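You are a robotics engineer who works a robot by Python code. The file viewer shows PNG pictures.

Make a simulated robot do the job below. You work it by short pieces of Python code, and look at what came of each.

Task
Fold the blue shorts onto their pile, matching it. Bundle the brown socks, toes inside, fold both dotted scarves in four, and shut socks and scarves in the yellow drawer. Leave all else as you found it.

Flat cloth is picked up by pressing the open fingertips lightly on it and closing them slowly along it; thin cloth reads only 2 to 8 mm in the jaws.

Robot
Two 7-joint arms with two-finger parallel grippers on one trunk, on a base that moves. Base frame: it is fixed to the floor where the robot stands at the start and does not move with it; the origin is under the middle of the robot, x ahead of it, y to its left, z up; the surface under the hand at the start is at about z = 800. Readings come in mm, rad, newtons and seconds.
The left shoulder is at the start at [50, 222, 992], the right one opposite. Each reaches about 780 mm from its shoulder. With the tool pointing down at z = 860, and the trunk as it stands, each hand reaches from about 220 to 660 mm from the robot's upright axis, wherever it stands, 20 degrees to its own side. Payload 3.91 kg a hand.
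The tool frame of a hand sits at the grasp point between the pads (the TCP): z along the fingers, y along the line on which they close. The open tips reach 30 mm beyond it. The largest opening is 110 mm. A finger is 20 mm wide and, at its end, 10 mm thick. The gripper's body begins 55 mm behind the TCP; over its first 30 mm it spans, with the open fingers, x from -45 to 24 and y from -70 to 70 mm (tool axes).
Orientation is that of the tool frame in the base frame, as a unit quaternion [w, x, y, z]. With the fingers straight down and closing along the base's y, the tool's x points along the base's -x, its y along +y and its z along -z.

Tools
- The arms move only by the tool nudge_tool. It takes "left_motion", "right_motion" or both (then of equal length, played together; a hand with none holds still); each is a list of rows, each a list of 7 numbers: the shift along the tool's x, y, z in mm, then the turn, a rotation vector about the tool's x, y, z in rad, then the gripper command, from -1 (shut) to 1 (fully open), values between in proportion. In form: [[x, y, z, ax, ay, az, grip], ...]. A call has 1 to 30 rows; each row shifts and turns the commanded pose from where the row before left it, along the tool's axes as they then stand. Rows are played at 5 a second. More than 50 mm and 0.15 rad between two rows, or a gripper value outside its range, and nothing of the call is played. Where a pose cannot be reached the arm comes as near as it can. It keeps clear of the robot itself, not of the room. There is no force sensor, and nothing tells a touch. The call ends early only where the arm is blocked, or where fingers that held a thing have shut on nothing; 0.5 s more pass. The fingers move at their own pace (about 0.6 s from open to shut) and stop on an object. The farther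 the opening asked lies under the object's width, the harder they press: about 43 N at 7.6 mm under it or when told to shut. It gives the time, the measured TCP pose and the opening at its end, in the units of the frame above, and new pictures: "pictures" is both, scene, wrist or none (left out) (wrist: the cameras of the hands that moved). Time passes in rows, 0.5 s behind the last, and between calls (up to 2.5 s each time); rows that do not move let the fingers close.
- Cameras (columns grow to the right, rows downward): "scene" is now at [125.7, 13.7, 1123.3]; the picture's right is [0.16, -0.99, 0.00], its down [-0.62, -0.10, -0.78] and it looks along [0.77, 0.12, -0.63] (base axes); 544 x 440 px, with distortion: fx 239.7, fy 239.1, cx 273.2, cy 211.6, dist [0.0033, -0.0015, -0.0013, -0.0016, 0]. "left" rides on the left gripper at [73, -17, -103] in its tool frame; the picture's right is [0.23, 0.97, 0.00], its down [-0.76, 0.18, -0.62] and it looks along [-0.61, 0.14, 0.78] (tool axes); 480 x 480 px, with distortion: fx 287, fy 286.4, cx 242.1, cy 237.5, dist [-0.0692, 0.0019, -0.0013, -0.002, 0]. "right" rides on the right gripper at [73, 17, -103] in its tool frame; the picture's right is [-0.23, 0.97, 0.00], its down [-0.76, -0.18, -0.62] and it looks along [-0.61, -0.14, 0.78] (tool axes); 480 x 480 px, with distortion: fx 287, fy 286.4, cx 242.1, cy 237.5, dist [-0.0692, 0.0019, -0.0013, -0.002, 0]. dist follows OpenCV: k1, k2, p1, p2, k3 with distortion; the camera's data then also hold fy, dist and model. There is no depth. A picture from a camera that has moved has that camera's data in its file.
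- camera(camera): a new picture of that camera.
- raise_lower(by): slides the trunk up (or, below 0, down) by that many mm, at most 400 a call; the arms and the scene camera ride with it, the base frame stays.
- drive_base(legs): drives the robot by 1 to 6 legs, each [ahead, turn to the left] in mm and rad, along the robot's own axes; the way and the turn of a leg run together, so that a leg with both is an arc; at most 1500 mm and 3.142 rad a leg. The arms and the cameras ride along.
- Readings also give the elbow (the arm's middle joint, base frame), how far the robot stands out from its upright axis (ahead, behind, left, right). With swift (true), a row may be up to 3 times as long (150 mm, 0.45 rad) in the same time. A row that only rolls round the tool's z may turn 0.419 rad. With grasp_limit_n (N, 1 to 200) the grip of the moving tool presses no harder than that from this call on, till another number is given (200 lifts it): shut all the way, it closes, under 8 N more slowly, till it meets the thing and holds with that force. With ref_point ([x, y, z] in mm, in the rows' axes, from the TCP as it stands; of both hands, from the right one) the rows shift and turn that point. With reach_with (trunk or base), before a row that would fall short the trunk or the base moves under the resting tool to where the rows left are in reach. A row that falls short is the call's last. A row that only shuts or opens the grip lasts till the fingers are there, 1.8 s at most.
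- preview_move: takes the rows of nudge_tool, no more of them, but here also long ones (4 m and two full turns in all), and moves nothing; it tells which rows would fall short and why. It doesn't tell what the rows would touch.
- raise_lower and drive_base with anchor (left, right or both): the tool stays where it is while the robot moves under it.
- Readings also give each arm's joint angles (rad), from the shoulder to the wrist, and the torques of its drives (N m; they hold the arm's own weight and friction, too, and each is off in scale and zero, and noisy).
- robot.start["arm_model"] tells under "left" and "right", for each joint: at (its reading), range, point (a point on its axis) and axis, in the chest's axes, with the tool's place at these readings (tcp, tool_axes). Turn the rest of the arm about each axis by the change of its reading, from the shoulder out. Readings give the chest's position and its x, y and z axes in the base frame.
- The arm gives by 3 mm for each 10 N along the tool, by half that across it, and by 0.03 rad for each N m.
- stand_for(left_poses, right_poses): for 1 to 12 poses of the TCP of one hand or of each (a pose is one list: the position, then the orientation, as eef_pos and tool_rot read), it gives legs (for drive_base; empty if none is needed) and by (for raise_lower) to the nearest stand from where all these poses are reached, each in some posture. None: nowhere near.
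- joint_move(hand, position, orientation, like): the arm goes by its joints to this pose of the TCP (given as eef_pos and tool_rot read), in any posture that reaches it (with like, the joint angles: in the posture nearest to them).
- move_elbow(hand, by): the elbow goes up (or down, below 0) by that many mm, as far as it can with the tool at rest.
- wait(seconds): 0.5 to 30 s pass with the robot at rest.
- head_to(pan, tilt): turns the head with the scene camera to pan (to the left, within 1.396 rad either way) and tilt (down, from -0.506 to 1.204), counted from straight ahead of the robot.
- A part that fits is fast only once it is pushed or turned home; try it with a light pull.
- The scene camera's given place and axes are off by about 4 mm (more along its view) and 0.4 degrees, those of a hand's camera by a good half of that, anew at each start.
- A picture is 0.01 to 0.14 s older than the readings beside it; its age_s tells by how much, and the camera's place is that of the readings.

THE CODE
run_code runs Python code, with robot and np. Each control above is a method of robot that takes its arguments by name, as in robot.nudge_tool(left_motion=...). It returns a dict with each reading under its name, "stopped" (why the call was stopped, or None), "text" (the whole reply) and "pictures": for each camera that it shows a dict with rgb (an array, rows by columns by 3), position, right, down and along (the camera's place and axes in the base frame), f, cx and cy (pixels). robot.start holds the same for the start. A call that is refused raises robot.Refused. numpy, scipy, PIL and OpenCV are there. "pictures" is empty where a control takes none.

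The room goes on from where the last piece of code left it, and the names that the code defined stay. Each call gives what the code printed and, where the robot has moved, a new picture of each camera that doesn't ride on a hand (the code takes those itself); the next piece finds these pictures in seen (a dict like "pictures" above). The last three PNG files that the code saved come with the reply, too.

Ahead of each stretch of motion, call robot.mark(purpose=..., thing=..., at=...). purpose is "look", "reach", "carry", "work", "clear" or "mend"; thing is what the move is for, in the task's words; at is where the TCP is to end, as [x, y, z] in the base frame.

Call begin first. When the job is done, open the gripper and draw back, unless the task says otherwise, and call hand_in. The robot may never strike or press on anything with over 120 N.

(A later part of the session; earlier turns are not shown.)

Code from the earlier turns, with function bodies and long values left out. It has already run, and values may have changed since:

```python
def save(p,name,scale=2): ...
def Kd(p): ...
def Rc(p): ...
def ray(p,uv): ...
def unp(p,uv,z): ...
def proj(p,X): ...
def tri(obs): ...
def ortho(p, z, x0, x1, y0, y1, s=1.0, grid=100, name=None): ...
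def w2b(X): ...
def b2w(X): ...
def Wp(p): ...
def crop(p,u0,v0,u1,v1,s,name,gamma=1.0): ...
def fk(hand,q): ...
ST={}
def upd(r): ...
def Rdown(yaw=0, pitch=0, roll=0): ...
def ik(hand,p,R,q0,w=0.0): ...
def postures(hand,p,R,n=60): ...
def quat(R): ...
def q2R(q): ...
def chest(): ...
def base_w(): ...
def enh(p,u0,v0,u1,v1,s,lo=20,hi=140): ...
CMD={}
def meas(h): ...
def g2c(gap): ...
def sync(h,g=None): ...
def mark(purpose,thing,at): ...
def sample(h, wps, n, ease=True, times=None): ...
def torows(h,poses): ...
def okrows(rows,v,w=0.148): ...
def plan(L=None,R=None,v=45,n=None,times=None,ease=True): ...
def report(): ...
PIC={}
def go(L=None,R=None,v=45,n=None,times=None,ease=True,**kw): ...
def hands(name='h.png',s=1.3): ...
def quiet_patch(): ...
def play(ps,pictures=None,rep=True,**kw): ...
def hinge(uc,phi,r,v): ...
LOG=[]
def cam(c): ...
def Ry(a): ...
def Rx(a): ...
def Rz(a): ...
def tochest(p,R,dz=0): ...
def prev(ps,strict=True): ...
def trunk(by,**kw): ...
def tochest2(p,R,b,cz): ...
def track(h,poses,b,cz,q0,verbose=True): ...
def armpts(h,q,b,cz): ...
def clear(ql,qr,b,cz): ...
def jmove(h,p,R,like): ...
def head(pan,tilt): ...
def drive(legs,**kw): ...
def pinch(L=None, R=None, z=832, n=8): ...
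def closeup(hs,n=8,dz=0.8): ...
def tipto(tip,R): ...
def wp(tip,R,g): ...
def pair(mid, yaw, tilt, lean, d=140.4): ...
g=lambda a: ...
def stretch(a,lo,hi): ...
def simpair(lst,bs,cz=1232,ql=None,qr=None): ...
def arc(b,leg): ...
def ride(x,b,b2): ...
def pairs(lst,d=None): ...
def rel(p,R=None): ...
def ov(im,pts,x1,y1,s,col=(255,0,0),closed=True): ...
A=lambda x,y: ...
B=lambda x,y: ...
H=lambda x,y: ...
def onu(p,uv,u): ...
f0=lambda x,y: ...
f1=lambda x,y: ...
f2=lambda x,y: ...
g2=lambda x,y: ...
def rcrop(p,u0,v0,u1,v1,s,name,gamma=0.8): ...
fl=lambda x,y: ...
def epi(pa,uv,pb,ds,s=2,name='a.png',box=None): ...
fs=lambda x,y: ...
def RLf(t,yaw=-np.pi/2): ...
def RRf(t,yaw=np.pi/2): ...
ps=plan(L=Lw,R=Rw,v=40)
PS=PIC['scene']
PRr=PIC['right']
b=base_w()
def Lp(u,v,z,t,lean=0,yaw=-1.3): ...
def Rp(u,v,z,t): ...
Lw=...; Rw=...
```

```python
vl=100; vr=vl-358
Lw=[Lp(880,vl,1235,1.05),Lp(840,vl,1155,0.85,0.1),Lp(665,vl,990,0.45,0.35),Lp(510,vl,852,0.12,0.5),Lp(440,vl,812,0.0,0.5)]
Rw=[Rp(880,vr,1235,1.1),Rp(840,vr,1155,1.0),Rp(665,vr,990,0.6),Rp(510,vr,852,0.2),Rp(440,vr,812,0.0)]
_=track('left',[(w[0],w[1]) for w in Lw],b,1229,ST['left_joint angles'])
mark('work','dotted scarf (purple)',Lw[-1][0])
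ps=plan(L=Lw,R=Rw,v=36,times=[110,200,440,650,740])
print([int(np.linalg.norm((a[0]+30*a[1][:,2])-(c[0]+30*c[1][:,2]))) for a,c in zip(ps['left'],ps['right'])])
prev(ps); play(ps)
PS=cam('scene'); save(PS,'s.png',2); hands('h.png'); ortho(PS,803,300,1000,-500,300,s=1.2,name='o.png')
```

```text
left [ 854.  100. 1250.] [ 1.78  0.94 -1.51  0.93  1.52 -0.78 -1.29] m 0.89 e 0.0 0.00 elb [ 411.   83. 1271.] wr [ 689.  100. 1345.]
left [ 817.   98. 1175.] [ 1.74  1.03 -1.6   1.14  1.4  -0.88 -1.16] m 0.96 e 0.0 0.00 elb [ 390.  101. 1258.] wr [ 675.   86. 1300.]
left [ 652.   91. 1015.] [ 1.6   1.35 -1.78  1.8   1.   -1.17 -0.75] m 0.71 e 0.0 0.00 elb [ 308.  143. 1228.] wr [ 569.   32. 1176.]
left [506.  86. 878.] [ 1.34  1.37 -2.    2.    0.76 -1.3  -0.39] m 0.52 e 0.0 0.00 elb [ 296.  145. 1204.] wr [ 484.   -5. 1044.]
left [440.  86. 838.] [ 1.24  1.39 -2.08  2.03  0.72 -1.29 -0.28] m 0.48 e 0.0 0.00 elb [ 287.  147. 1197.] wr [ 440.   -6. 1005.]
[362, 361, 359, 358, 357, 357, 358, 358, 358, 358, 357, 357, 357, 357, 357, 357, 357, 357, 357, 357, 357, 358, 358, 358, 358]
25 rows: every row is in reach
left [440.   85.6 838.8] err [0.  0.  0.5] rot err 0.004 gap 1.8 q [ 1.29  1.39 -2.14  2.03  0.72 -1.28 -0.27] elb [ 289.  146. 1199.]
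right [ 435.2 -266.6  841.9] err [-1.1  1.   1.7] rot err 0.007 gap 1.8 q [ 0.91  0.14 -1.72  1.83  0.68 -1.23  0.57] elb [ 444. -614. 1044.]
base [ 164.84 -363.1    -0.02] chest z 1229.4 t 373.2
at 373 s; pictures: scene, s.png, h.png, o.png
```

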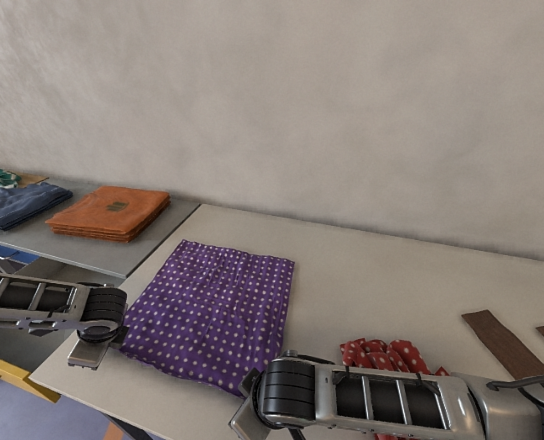

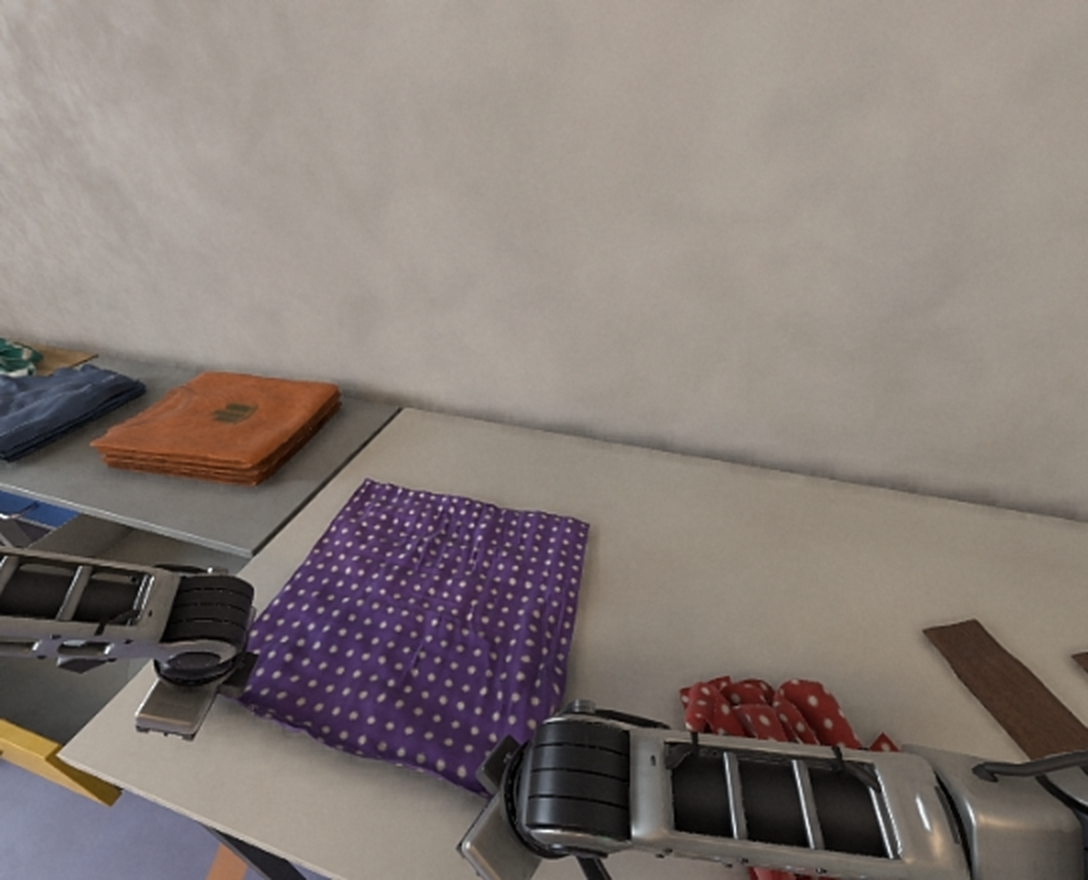

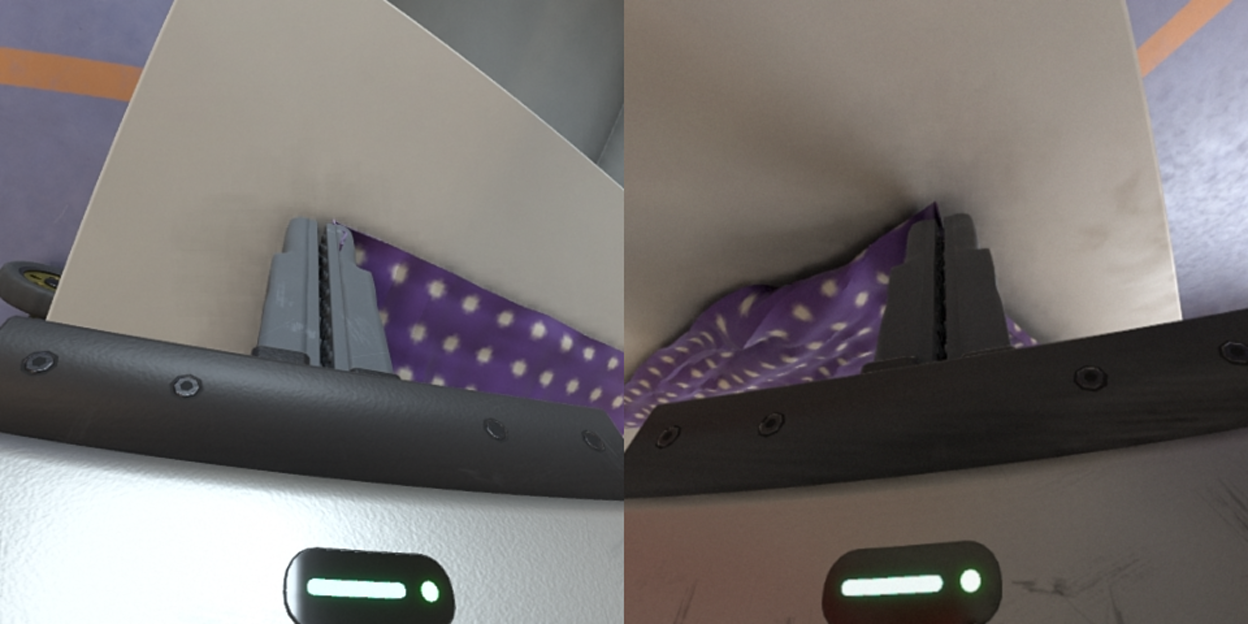

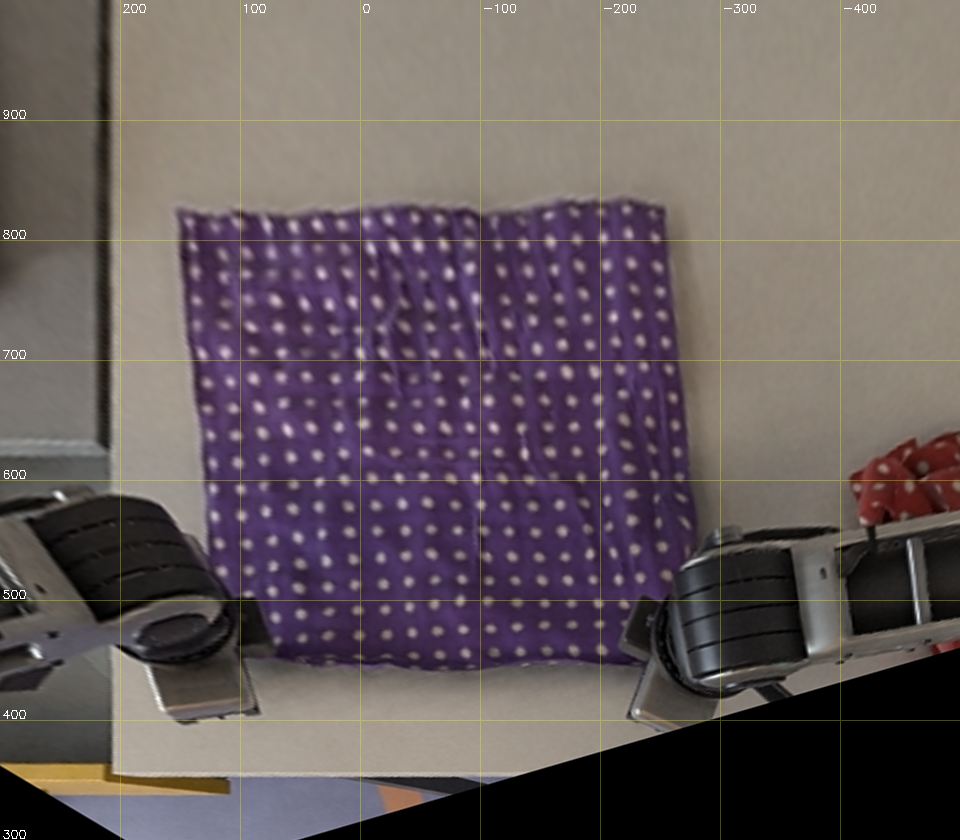

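```python
idx=[i for i,(c,pp) in enumerate(LOG) if c=='scene' and abs(pp['position'][1]+388)<15 and pp['along'][1]<-0.1]
print(idx); PK=LOG[idx[-1]][1]
ortho(PK,804,350,850,-1060,-660,s=2.2,grid=50,name='o.png')
```

```text
[137, 140, 142, 144, 146, 148, 150]
at 373 s; pictures: o.png
```

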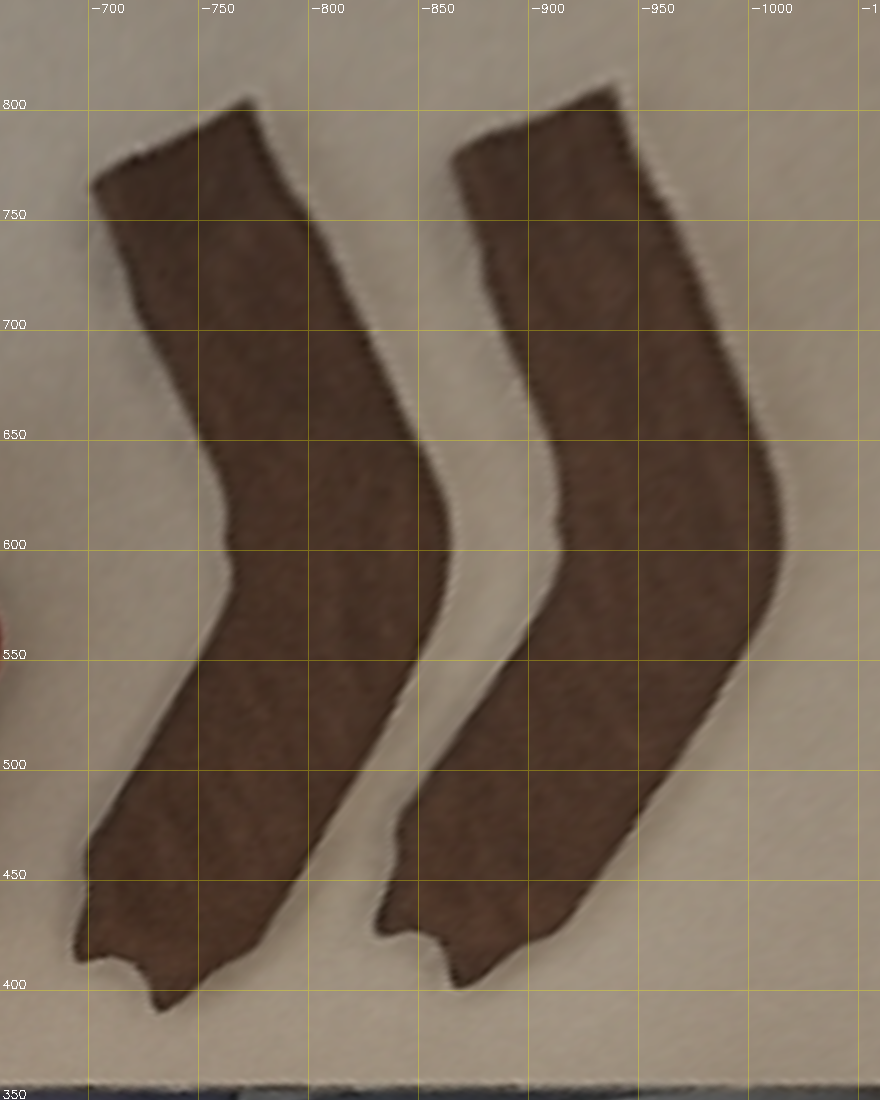

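```python
mark('clear','dotted scarf (purple)',[440,-267,900])
go(L=[(None,None,30)],R=[(None,None,30)],n=1,rep=False)
Rs2=Rdown(0.98)
Lw=[(CMD['left'][0]+[-8,-12,50],None,None),([490,-20,1000],Rx(0.3)@Rdown(-0.9),44),(None,None,None),(None,None,None)]
Rw=[(CMD['right'][0]+[-5,-10,55],None,None),([470,-450,1000],Rdown(1.1,0.15),50),([470,-730,970],Rs2,56),([429,-861,890],Rs2,56)]
_=track('right',[(np.array(w[0],float),w[1] if w[1] is not None else CMD['right'][1]) for w in Rw]+[(np.array([429,-861,831.]),Rs2),(np.array([435,-732,831.]),Rs2)],b,1229,ST['right_joint angles'])
ps=plan(L=Lw,R=Rw,v=45,times=[90,290,570,740]); prev(ps)
```

```text
right [ 431. -278.  895.] [ 0.99  0.18 -1.65  1.99  0.77 -1.35  0.61] m 0.52 e 0.0 0.00 elb [ 457. -622. 1064.] wr [ 408. -338. 1074.]
right [ 470. -450. 1000.] [ 1.23  0.68 -1.39  2.31  1.28 -1.59  0.47] m 0.20 e 0.0 0.00 elb [ 440. -761. 1150.] wr [ 457. -475. 1188.]
right [ 470. -730.  970.] [ 1.18  1.54 -1.43  2.19  1.41 -1.37 -0.33] m 0.32 e 0.0 0.00 elb [ 233. -883. 1221.] wr [ 470. -730. 1160.]
right [ 429. -861.  890.] [ 1.05  1.7  -1.63  1.86  1.46 -1.   -0.8 ] m 0.65 e 0.0 0.00 elb [ 188. -883. 1238.] wr [ 429. -861. 1080.]
right [ 429. -861.  831.] [ 0.96  1.58 -1.71  1.74  1.42 -0.83 -0.78] m 0.77 e 0.0 0.00 elb [ 218. -884. 1217.] wr [ 429. -861. 1021.]
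right [ 435. -732.  831.] [ 0.95  1.43 -1.71  2.05  1.09 -0.97 -0.22] m 0.47 e 0.0 0.00 elb [ 254. -879. 1192.] wr [ 435. -732. 1021.]
23 rows: every row is in reach
at 374 s; pictures: scene
```

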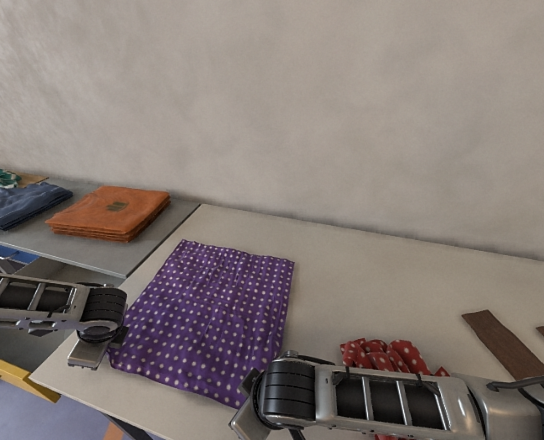

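```python
for P in ([429,-861,831.],[435,-732,831.],[470,-730,970.]):
  for q0 in ([0.3,1.0,-0.8,1.8,1.0,-1.3,-0.3],[0.6,1.2,-1.2,1.8,1.2,-1.1,-0.5]):
    track('right',[(np.array(P),Rs2)],b,1229,q0)
for hd in (-0.3,):
    bb=np.array([b[0],b[1],hd])
    track('right',[(np.array(P,float),Rs2) for P in ([470,-730,970],[429,-861,831],[435,-732,831])],bb,1229,[1.23,0.68,-1.39,2.31,1.28,-1.59,0.47])
```

```text
right [ 429. -861.  831.] [ 0.18  1.58 -0.94  1.74  1.42 -0.83 -0.77] m 0.77 e 0.0 0.00 elb [ 220. -884. 1219.] wr [ 429. -861. 1021.]
right [ 429. -861.  831.] [ 0.53  1.58 -1.28  1.74  1.42 -0.83 -0.78] m 0.77 e 0.0 0.00 elb [ 219. -884. 1218.] wr [ 429. -861. 1021.]
right [ 435. -732.  831.] [ 0.15  1.39 -0.83  2.05  1.05 -1.09 -0.3 ] m 0.47 e 0.0 0.00 elb [ 230. -876. 1163.] wr [ 435. -732. 1021.]
right [ 435. -732.  831.] [ 0.52  1.43 -1.24  2.05  1.07 -1.03 -0.26] m 0.47 e 0.0 0.00 elb [ 243. -878. 1179.] wr [ 435. -732. 1021.]
right [ 470. -730.  970.] [ 0.41  1.52 -0.65  2.19  1.4  -1.4  -0.34] m 0.32 e 0.0 0.00 elb [ 231. -883. 1212.] wr [ 470. -730. 1160.]
right [ 470. -730.  970.] [ 0.78  1.54 -1.03  2.19  1.41 -1.38 -0.34] m 0.32 e 0.0 0.00 elb [ 232. -883. 1217.] wr [ 470. -730. 1160.]
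right [ 470. -730.  970.] [ 1.23  1.06 -1.39  1.96  1.37 -1.52 -0.39] m 0.48 e 0.0 0.00 elb [ 221. -874. 1177.] wr [ 470. -730. 1160.]
right [ 429. -861.  831.] [ 0.98  1.17 -1.5   1.57  1.33 -1.1  -0.84] m 0.91 e 0.0 0.00 elb [ 174. -878. 1156.] wr [ 429. -861. 1021.]
right [ 435. -732.  831.] [ 0.95  1.04 -1.52  1.86  1.11 -1.21 -0.38] m 0.66 e 0.0 0.00 elb [ 205. -866. 1132.] wr [ 435. -732. 1021.]
at 374 s; pictures: none, as the robot has not moved
```

```python
Lw=[(CMD['left'][0]+[-8,-12,50],None,None),([490,10,1000],Rx(0.3)@Rdown(-0.9),44)]
Rw=[(CMD['right'][0]+[-5,-10,55],None,None),([520,-440,980],Rdown(1.25,0.1),56)]
ps=plan(L=Lw,R=Rw,v=45,times=[90,290]); prev(ps); play(ps,rep=False)
PP=cam('scene'); ortho(PP,803,300,1000,-500,300,s=1.2,name='o.png')
mark('reach','brown socks',[429,-861,831])
drive([[0,-0.28]])
head(-0.3,0.9); save(PIC['scene'],'s.png',2)
```

```text
11 rows: every row is in reach
left [ 579.8  -93.1 1000. ] err [0. 0. 0.] rot err 0.000 gap 44.8 q [ 1.59  1.44 -1.77  2.24  1.25 -1.65 -0.07] elb [ 418.   97. 1225.]
right [ 484.3 -533.2  980.5] err [0. 0. 0.] rot err 0.000 gap 54.6 q [ 1.24  0.59 -1.43  2.07  1.29 -1.56  0.18] elb [ 340. -805. 1148.]
base [ 160.69 -364.31   -0.3 ] chest z 1228.2 t 378.6
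at 380 s; pictures: scene, o.png, s.png
```

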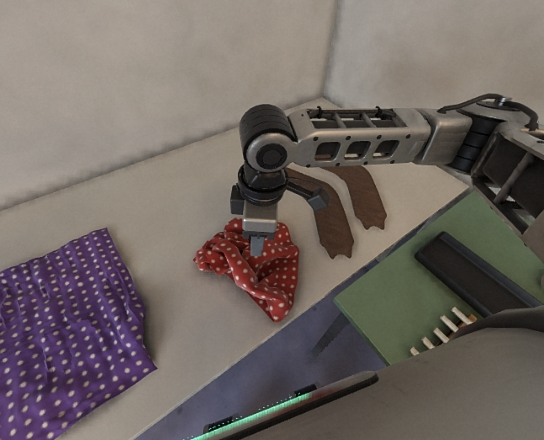

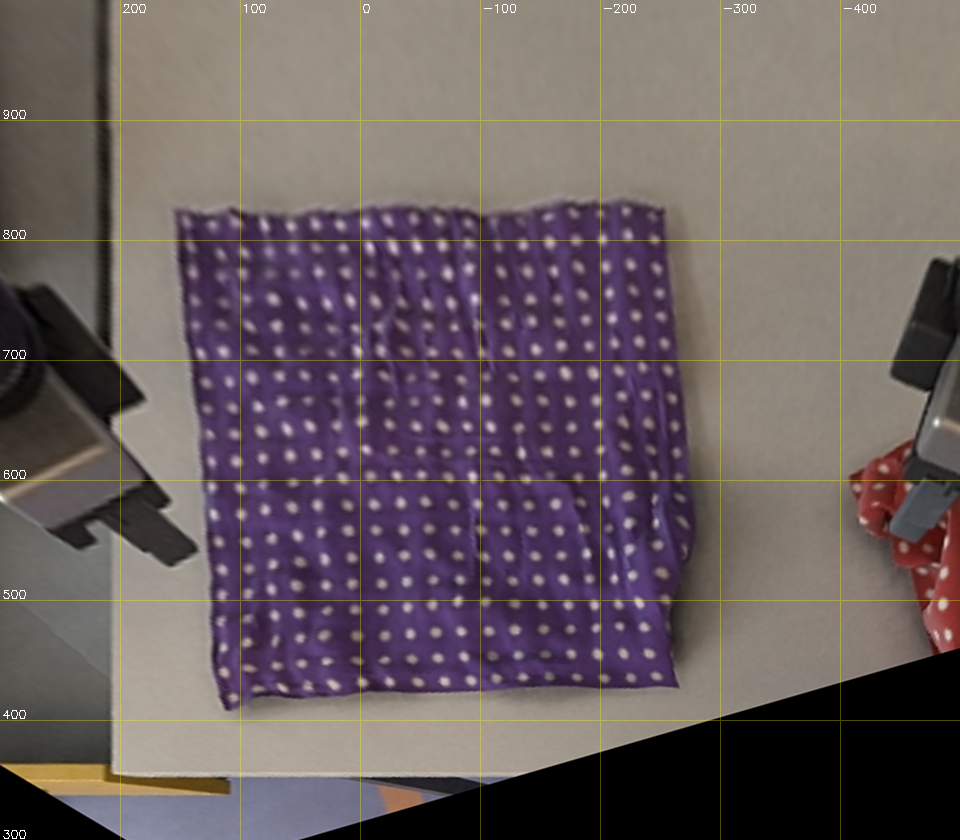

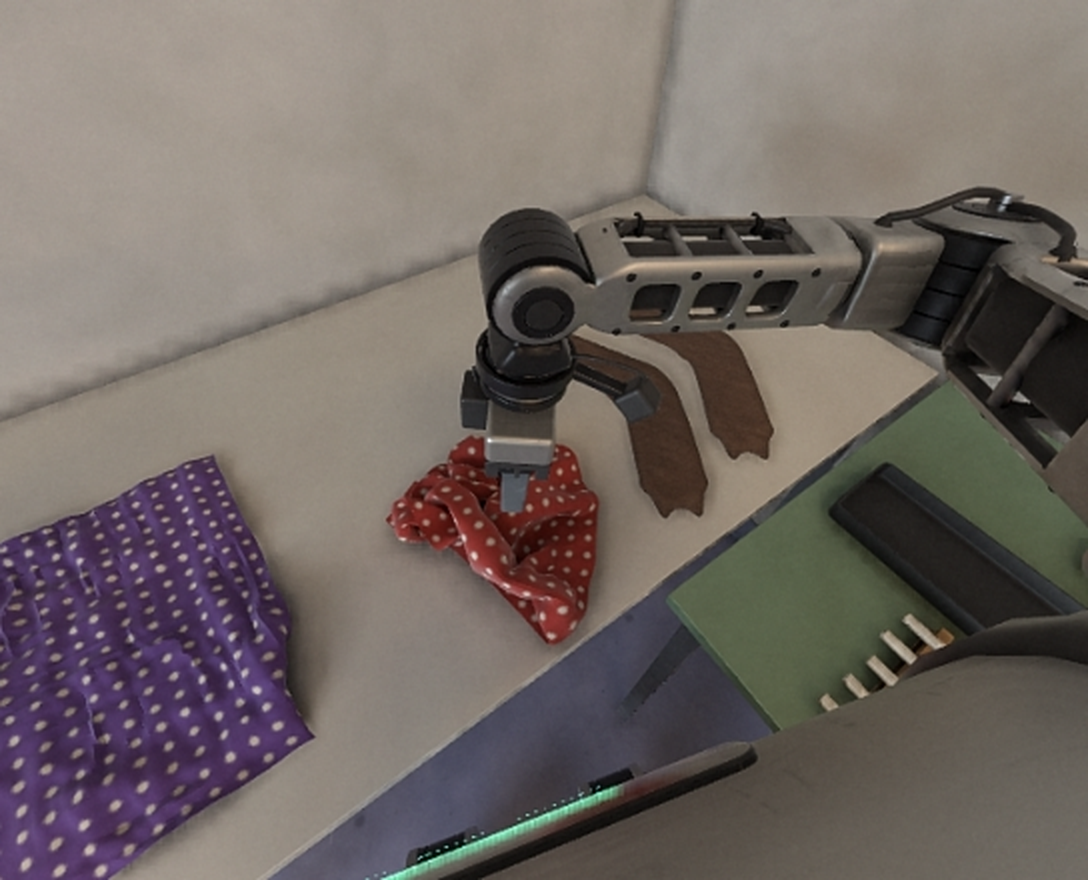

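```python
PK2=PIC['scene']; PRred=cam('right'); crop(PRred,0,0,480,300,2,'a.png',0.8)
Rw=[([455,-730,955],Rs2,56),([429,-861,885],Rs2,56)]
ps=plan(R=Rw,v=45); prev(ps); play(ps)
p=cam('right'); crop(p,0,0,480,300,2,'b.png',0.7); ortho(p,804,350,550,-980,-680,s=3,grid=50,name='o.png')
```

```text
10 rows: every row is in reach
left [ 579.9  -93.6 1000.1] err [ 0.1 -0.5  0.1] rot err 0.001 gap 44.8 q [ 1.59  1.44 -1.77  2.24  1.25 -1.65 -0.07] elb [ 418.   97. 1225.]
right [ 428.3 -861.   885. ] err [-0.7 -0.   0. ] rot err 0.004 gap 54.6 q [ 1.07  1.26 -1.46  1.69  1.37 -1.22 -0.82] elb [ 159. -885. 1177.]
base [ 160.71 -364.41   -0.3 ] chest z 1227.9 t 382.5
at 382 s; pictures: scene, a.png, b.png, o.png
```

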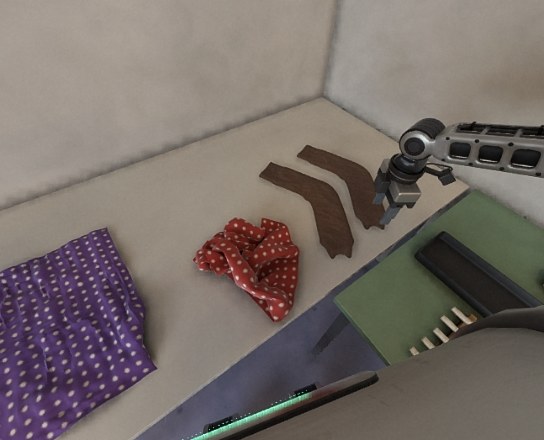

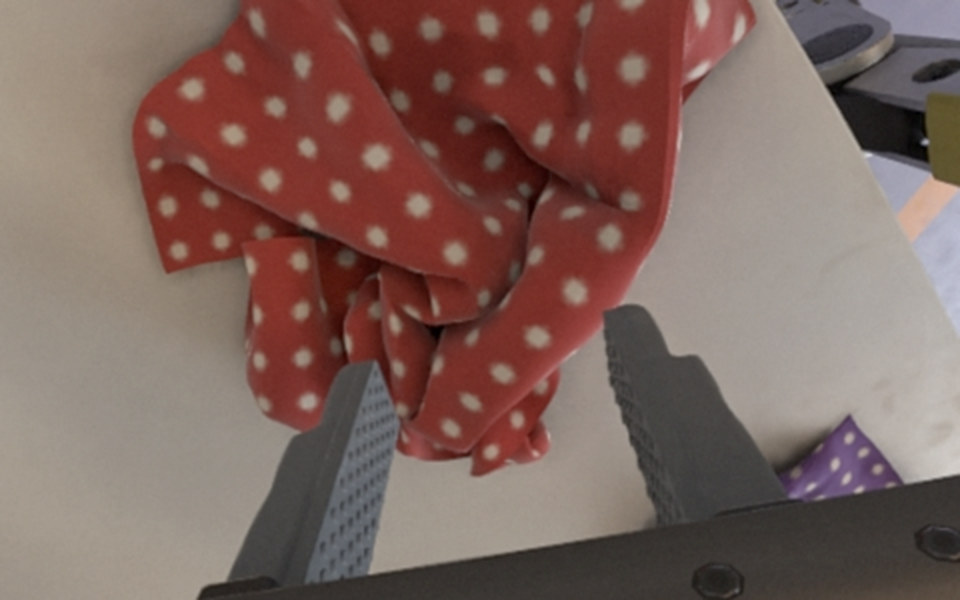

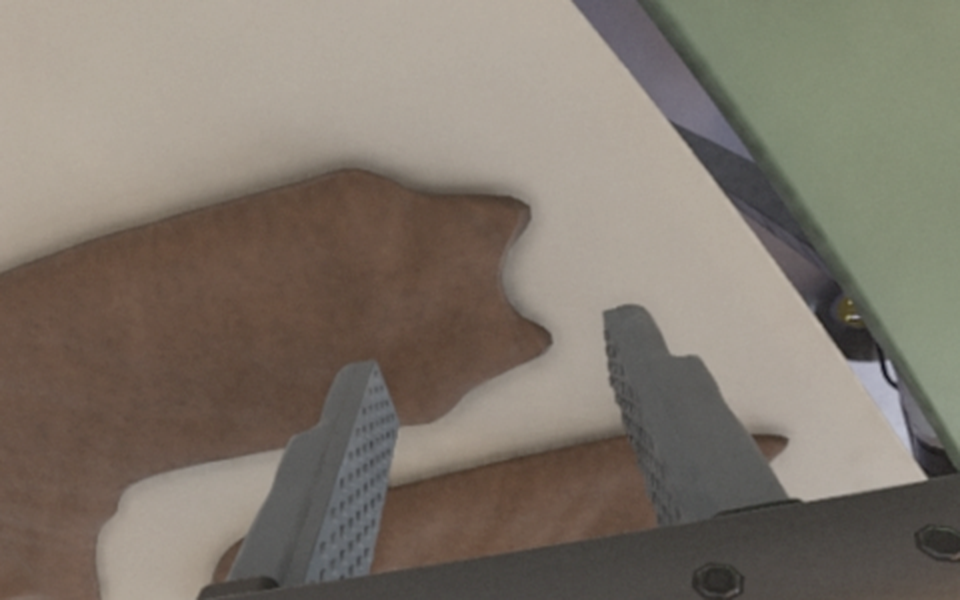

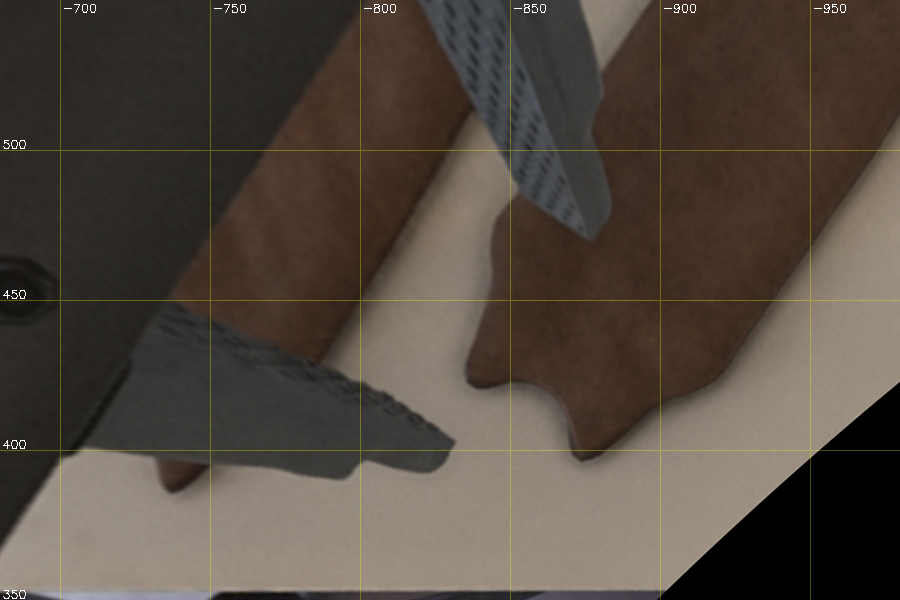

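```python
def RS(psi,t): return Rz(psi)@Ry(-t)@Rdown(np.pi/2)
pinch(R=(431,-868),z=831.5)
closeup(['right'],n=6)
b=base_w()
Rw=[wp([460,-885,900],RS(-0.59,0.1),None),wp([570,-935,1040],RS(-0.5,0.55),None),wp([700,-925,1200],RS(-0.35,1.0),None),wp([745,-800,1230],RS(-0.22,1.1),None)]
_=track('right',[(w[0],w[1]) for w in Rw],b,1229,ST['right_joint angles'])
ps=plan(R=Rw,v=40); prev(ps)
p=cam('right'); crop(p,0,0,480,300,2,'b.png',0.7)
```

```text
{'left': array([ 0.1, -0.5,  0.1]), 'right': array([-0.5, -0. ,  1.2])}
left [ 579.9  -93.6 1000.1] err [ 0.1 -0.5  0.1] rot err 0.001 gap 44.8 q [ 1.59  1.44 -1.77  2.24  1.25 -1.65 -0.07] elb [ 419.   97. 1225.]
right [ 430.9 -868.4  832.7] err [-0.1 -0.4  0.4] rot err 0.005 gap 3.1 q [ 0.98  1.18 -1.49  1.55  1.34 -1.1  -0.86] elb [ 174. -879. 1156.]
base [ 160.71 -364.41   -0.3 ] chest z 1227.9 t 391.5
right [ 458. -883.  930.] [ 1.14  1.24 -1.4   1.65  1.35 -1.28 -0.85] m 0.73 e 0.0 0.00 elb [ 161. -886. 1184.] wr [ 442. -873. 1119.]
right [ 556. -927. 1066.] [ 1.34  1.19 -1.28  1.6   1.17 -1.2  -0.93] m 0.81 e 0.0 0.00 elb [ 181. -886. 1206.] wr [ 469. -880. 1228.]
right [ 676. -916. 1216.] [ 1.53  0.95 -1.2   1.37  1.03 -0.99 -1.06] m 1.01 e 0.0 0.00 elb [ 252. -869. 1229.] wr [ 526. -862. 1319.]
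right [ 719. -794. 1244.] [ 1.55  0.78 -1.21  1.5   0.87 -1.02 -0.87] m 0.99 e 0.0 0.00 elb [ 297. -846. 1232.] wr [ 554. -757. 1330.]
20 rows: every row is in reach
at 392 s; pictures: scene, b.png
```

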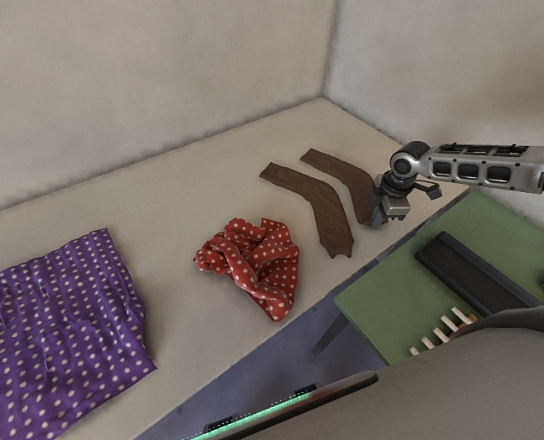

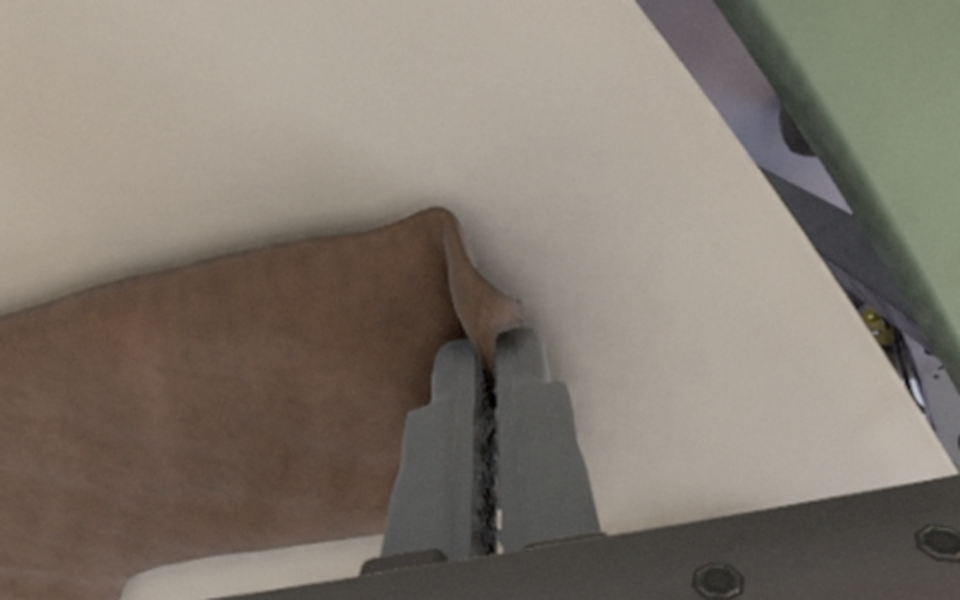

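```python
mark('carry','brown socks',Rw[-1][0])
play(ps)
PS=cam('scene'); rcrop(PS,200,0,420,290,4,'a.png',0.8); p=cam('right'); crop(p,0,0,480,300,2,'b.png',0.7)
```

```text
left [ 580.   -93.6 1000. ] err [ 0.2 -0.6  0. ] rot err 0.001 gap 44.8 q [ 1.59  1.44 -1.77  2.24  1.25 -1.65 -0.07] elb [ 419.   97. 1225.]
right [ 718.8 -794.2 1243.6] err [-0.1 -0.1 -0. ] rot err 0.004 gap 3.1 q [ 1.55  0.81 -1.2   1.53  0.87 -1.03 -0.86] elb [ 299. -849. 1231.]
base [ 160.71 -364.41   -0.3 ] chest z 1228.2 t 395.9
at 396 s; pictures: scene, a.png, b.png
```

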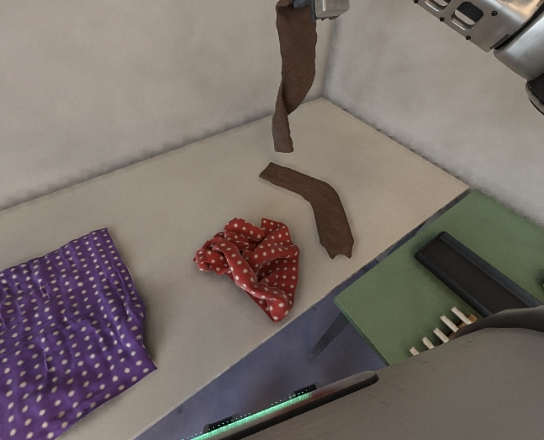

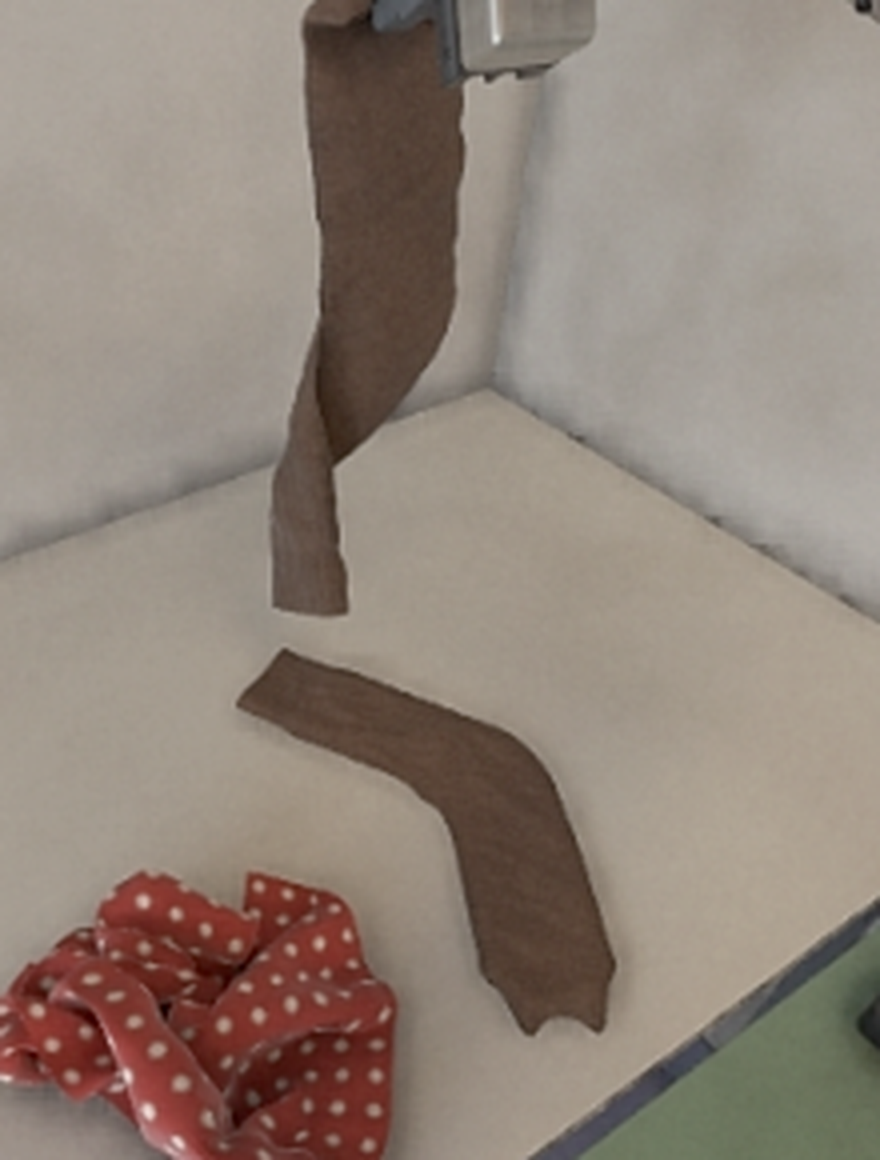

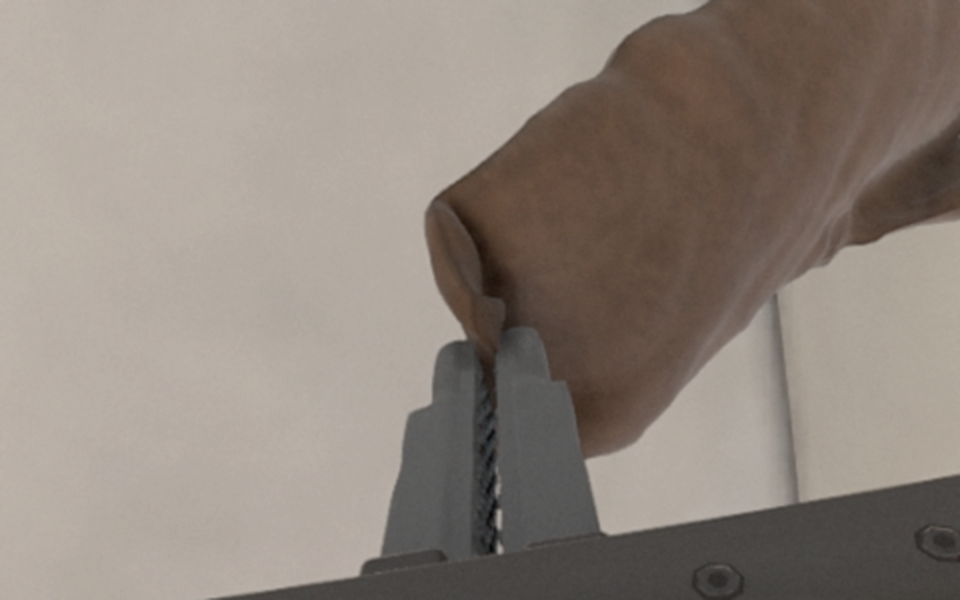

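```python
for uv in [(200+272/4,607/4),(200+348/4,612/4),(200+320/4,315/4),(200+455/4,300/4)]:
    r_=ray(PS,np.array(uv,float))[0]
    print(uv,[(PS['position']+(uu-PS['position'][0])/r_[0]*r_).round().tolist() for uu in (700,730,760,790)])
rcrop(PS,255,60,325,165,10,'a.png',0.65)
```

```text
(268.0, 151.75) [[700.0, -697.0, 945.0], [730.0, -716.0, 918.0], [760.0, -735.0, 891.0], [790.0, -754.0, 863.0]]
(287.0, 153.0) [[700.0, -760.0, 914.0], [730.0, -784.0, 884.0], [760.0, -808.0, 855.0], [790.0, -831.0, 825.0]]
(280.0, 78.75) [[700.0, -731.0, 1119.0], [730.0, -752.0, 1104.0], [760.0, -774.0, 1088.0], [790.0, -796.0, 1073.0]]
(313.75, 75.0) [[700.0, -826.0, 1105.0], [730.0, -854.0, 1089.0], [760.0, -882.0, 1072.0], [790.0, -910.0, 1056.0]]
at 396 s; pictures: a.png
```

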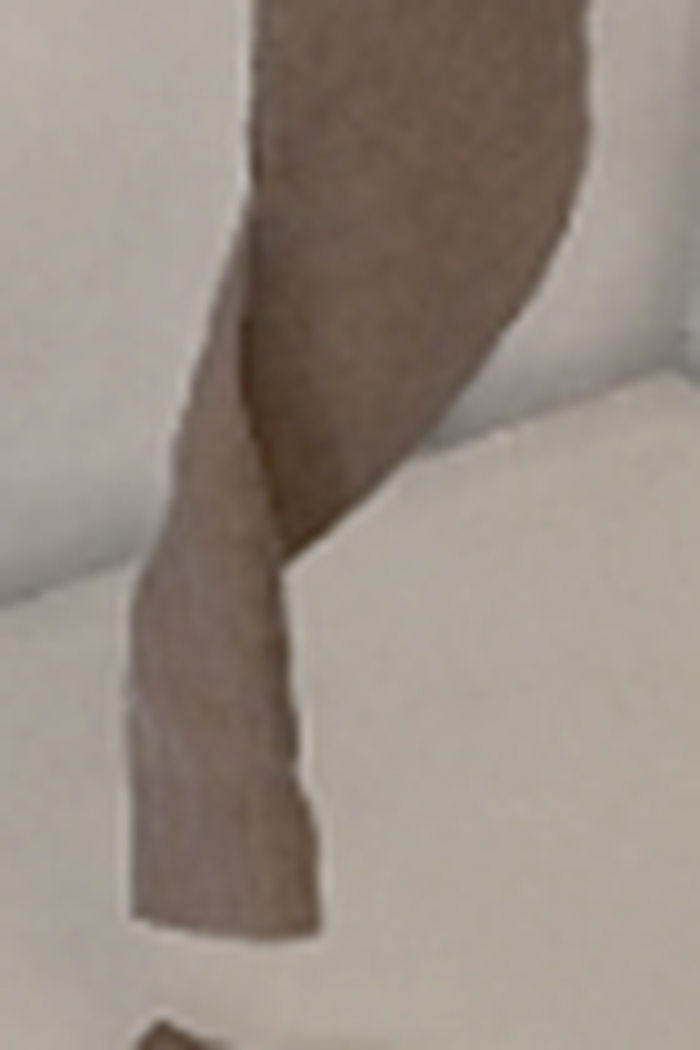

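```python
Rw=[wp([785,-665,1200],RS(-0.25,1.1),None),wp([790,-690,1160],RS(-0.3,1.05),None),wp([792,-785,1105],RS(-0.3,1.0),None)]
ps=plan(R=Rw,v=25,times=[5,7,11]); prev(ps); play(ps)
PS=cam('scene'); rcrop(PS,200,0,420,290,4,'a.png',0.7)
```

```text
23 rows: every row is in reach
left [ 579.9  -93.8 1000.1] err [ 0.1 -0.7  0.1] rot err 0.001 gap 44.8 q [ 1.58  1.44 -1.77  2.24  1.25 -1.65 -0.07] elb [ 419.   97. 1226.]
right [ 767.6 -778.2 1121.1] err [-0.3 -0.7 -0.1] rot err 0.007 gap 3.1 q [ 1.39  0.63 -1.29  1.32  0.68 -0.94 -0.71] elb [ 340. -815. 1189.]
base [ 160.71 -364.41   -0.3 ] chest z 1229.6 t 404.4
at 404 s; pictures: scene, a.png
```

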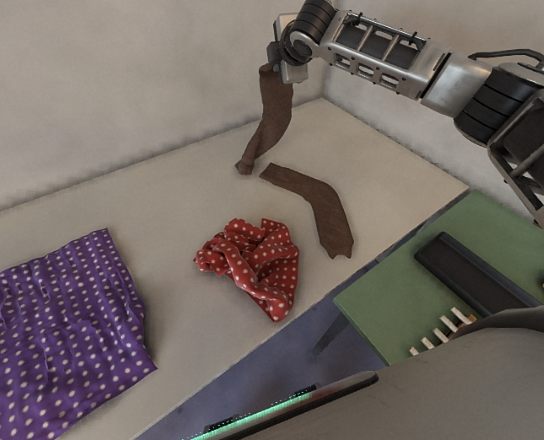

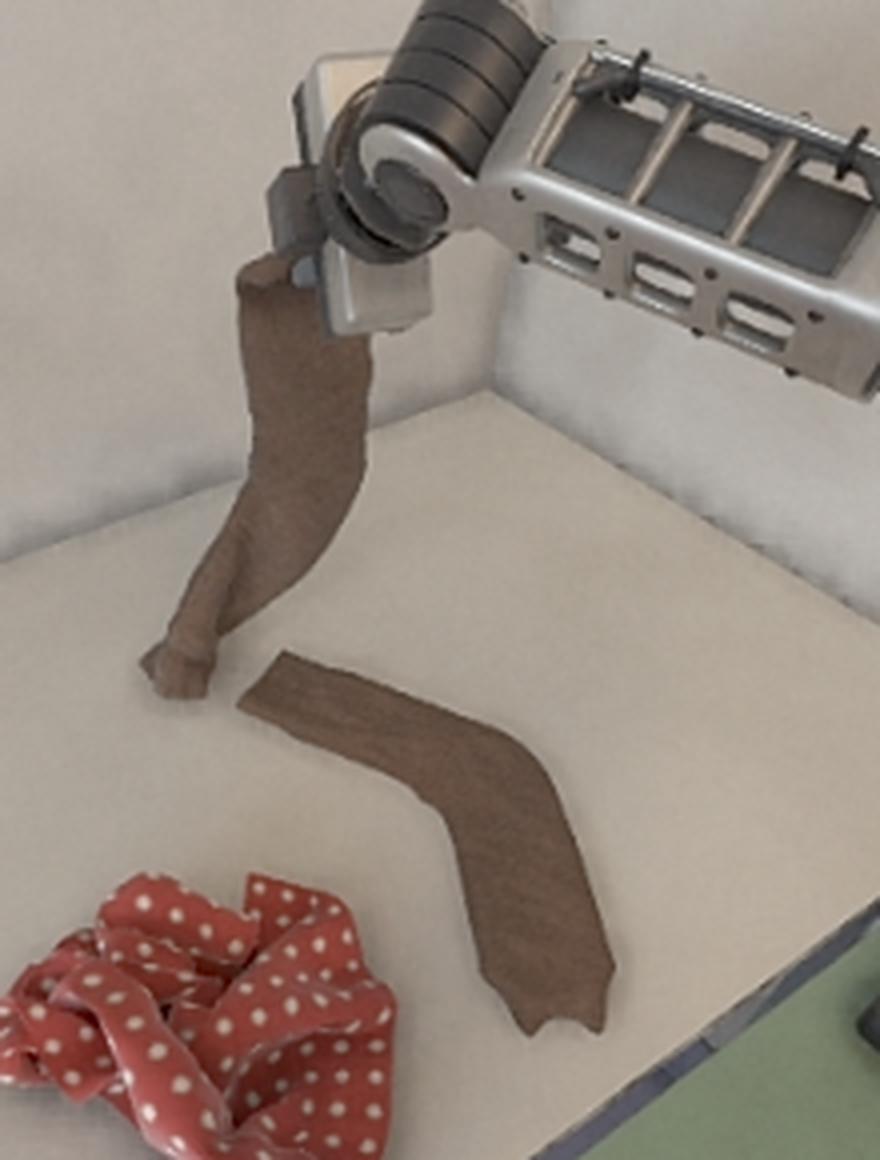

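```python
rcrop(PS,222,110,302,190,12,'a.png',0.6)
for uv in [(200+140/4,662/4),(200+162/4,697/4),(200+207/4,697/4),(200+220/4,635/4)]:
    print(uv,unp(PS,np.array([uv]),804).round())
```

```text
(235.0, 165.5) [[ 857. -664.  804.]]
(240.5, 174.25) [[ 809. -658.  804.]]
(251.75, 174.25) [[ 789. -688.  804.]]
(255.0, 158.75) [[ 850. -738.  804.]]
at 404 s; pictures: a.png
```

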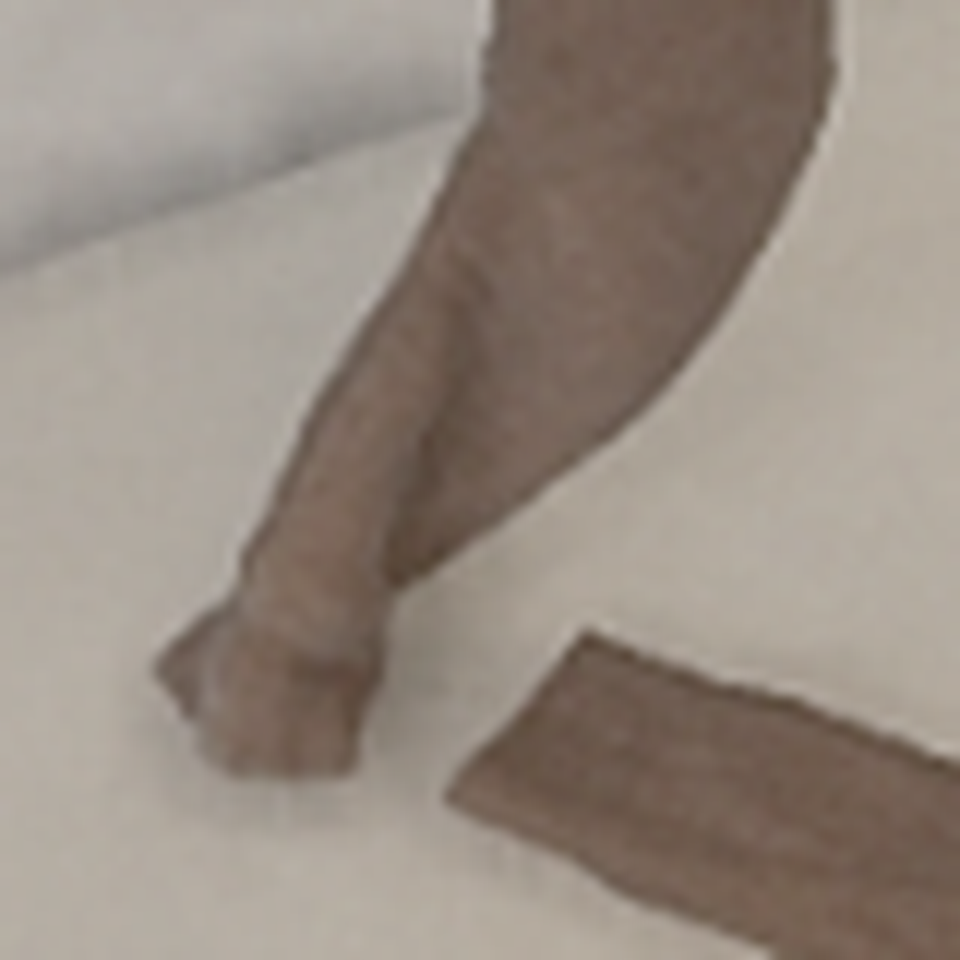

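```python
Rw=[wp([750,-835,1095],RS(-0.25,0.95),None),wp([680,-865,1075],RS(-0.15,0.85),None)]
ps=plan(R=Rw,v=22); prev(ps); play(ps)
PS=cam('scene'); rcrop(PS,222,60,382,220,6,'a.png',0.6)
ortho(PS,804,350,900,-1000,-600,s=1.8,grid=50,name='o.png')
```

```text
9 rows: every row is in reach
left [ 579.9  -93.8 1000.1] err [ 0.1 -0.7  0.1] rot err 0.001 gap 44.8 q [ 1.58  1.44 -1.77  2.24  1.25 -1.65 -0.07] elb [ 419.   97. 1226.]
right [ 657.8 -862.5 1095.6] err [ 0.1 -0.9  0.8] rot err 0.006 gap 3.1 q [ 1.35  1.04 -1.28  1.55  1.12 -0.87 -1.12] elb [ 232. -876. 1198.]
base [ 160.71 -364.41   -0.3 ] chest z 1229.1 t 407.1
at 407 s; pictures: scene, a.png, o.png
```

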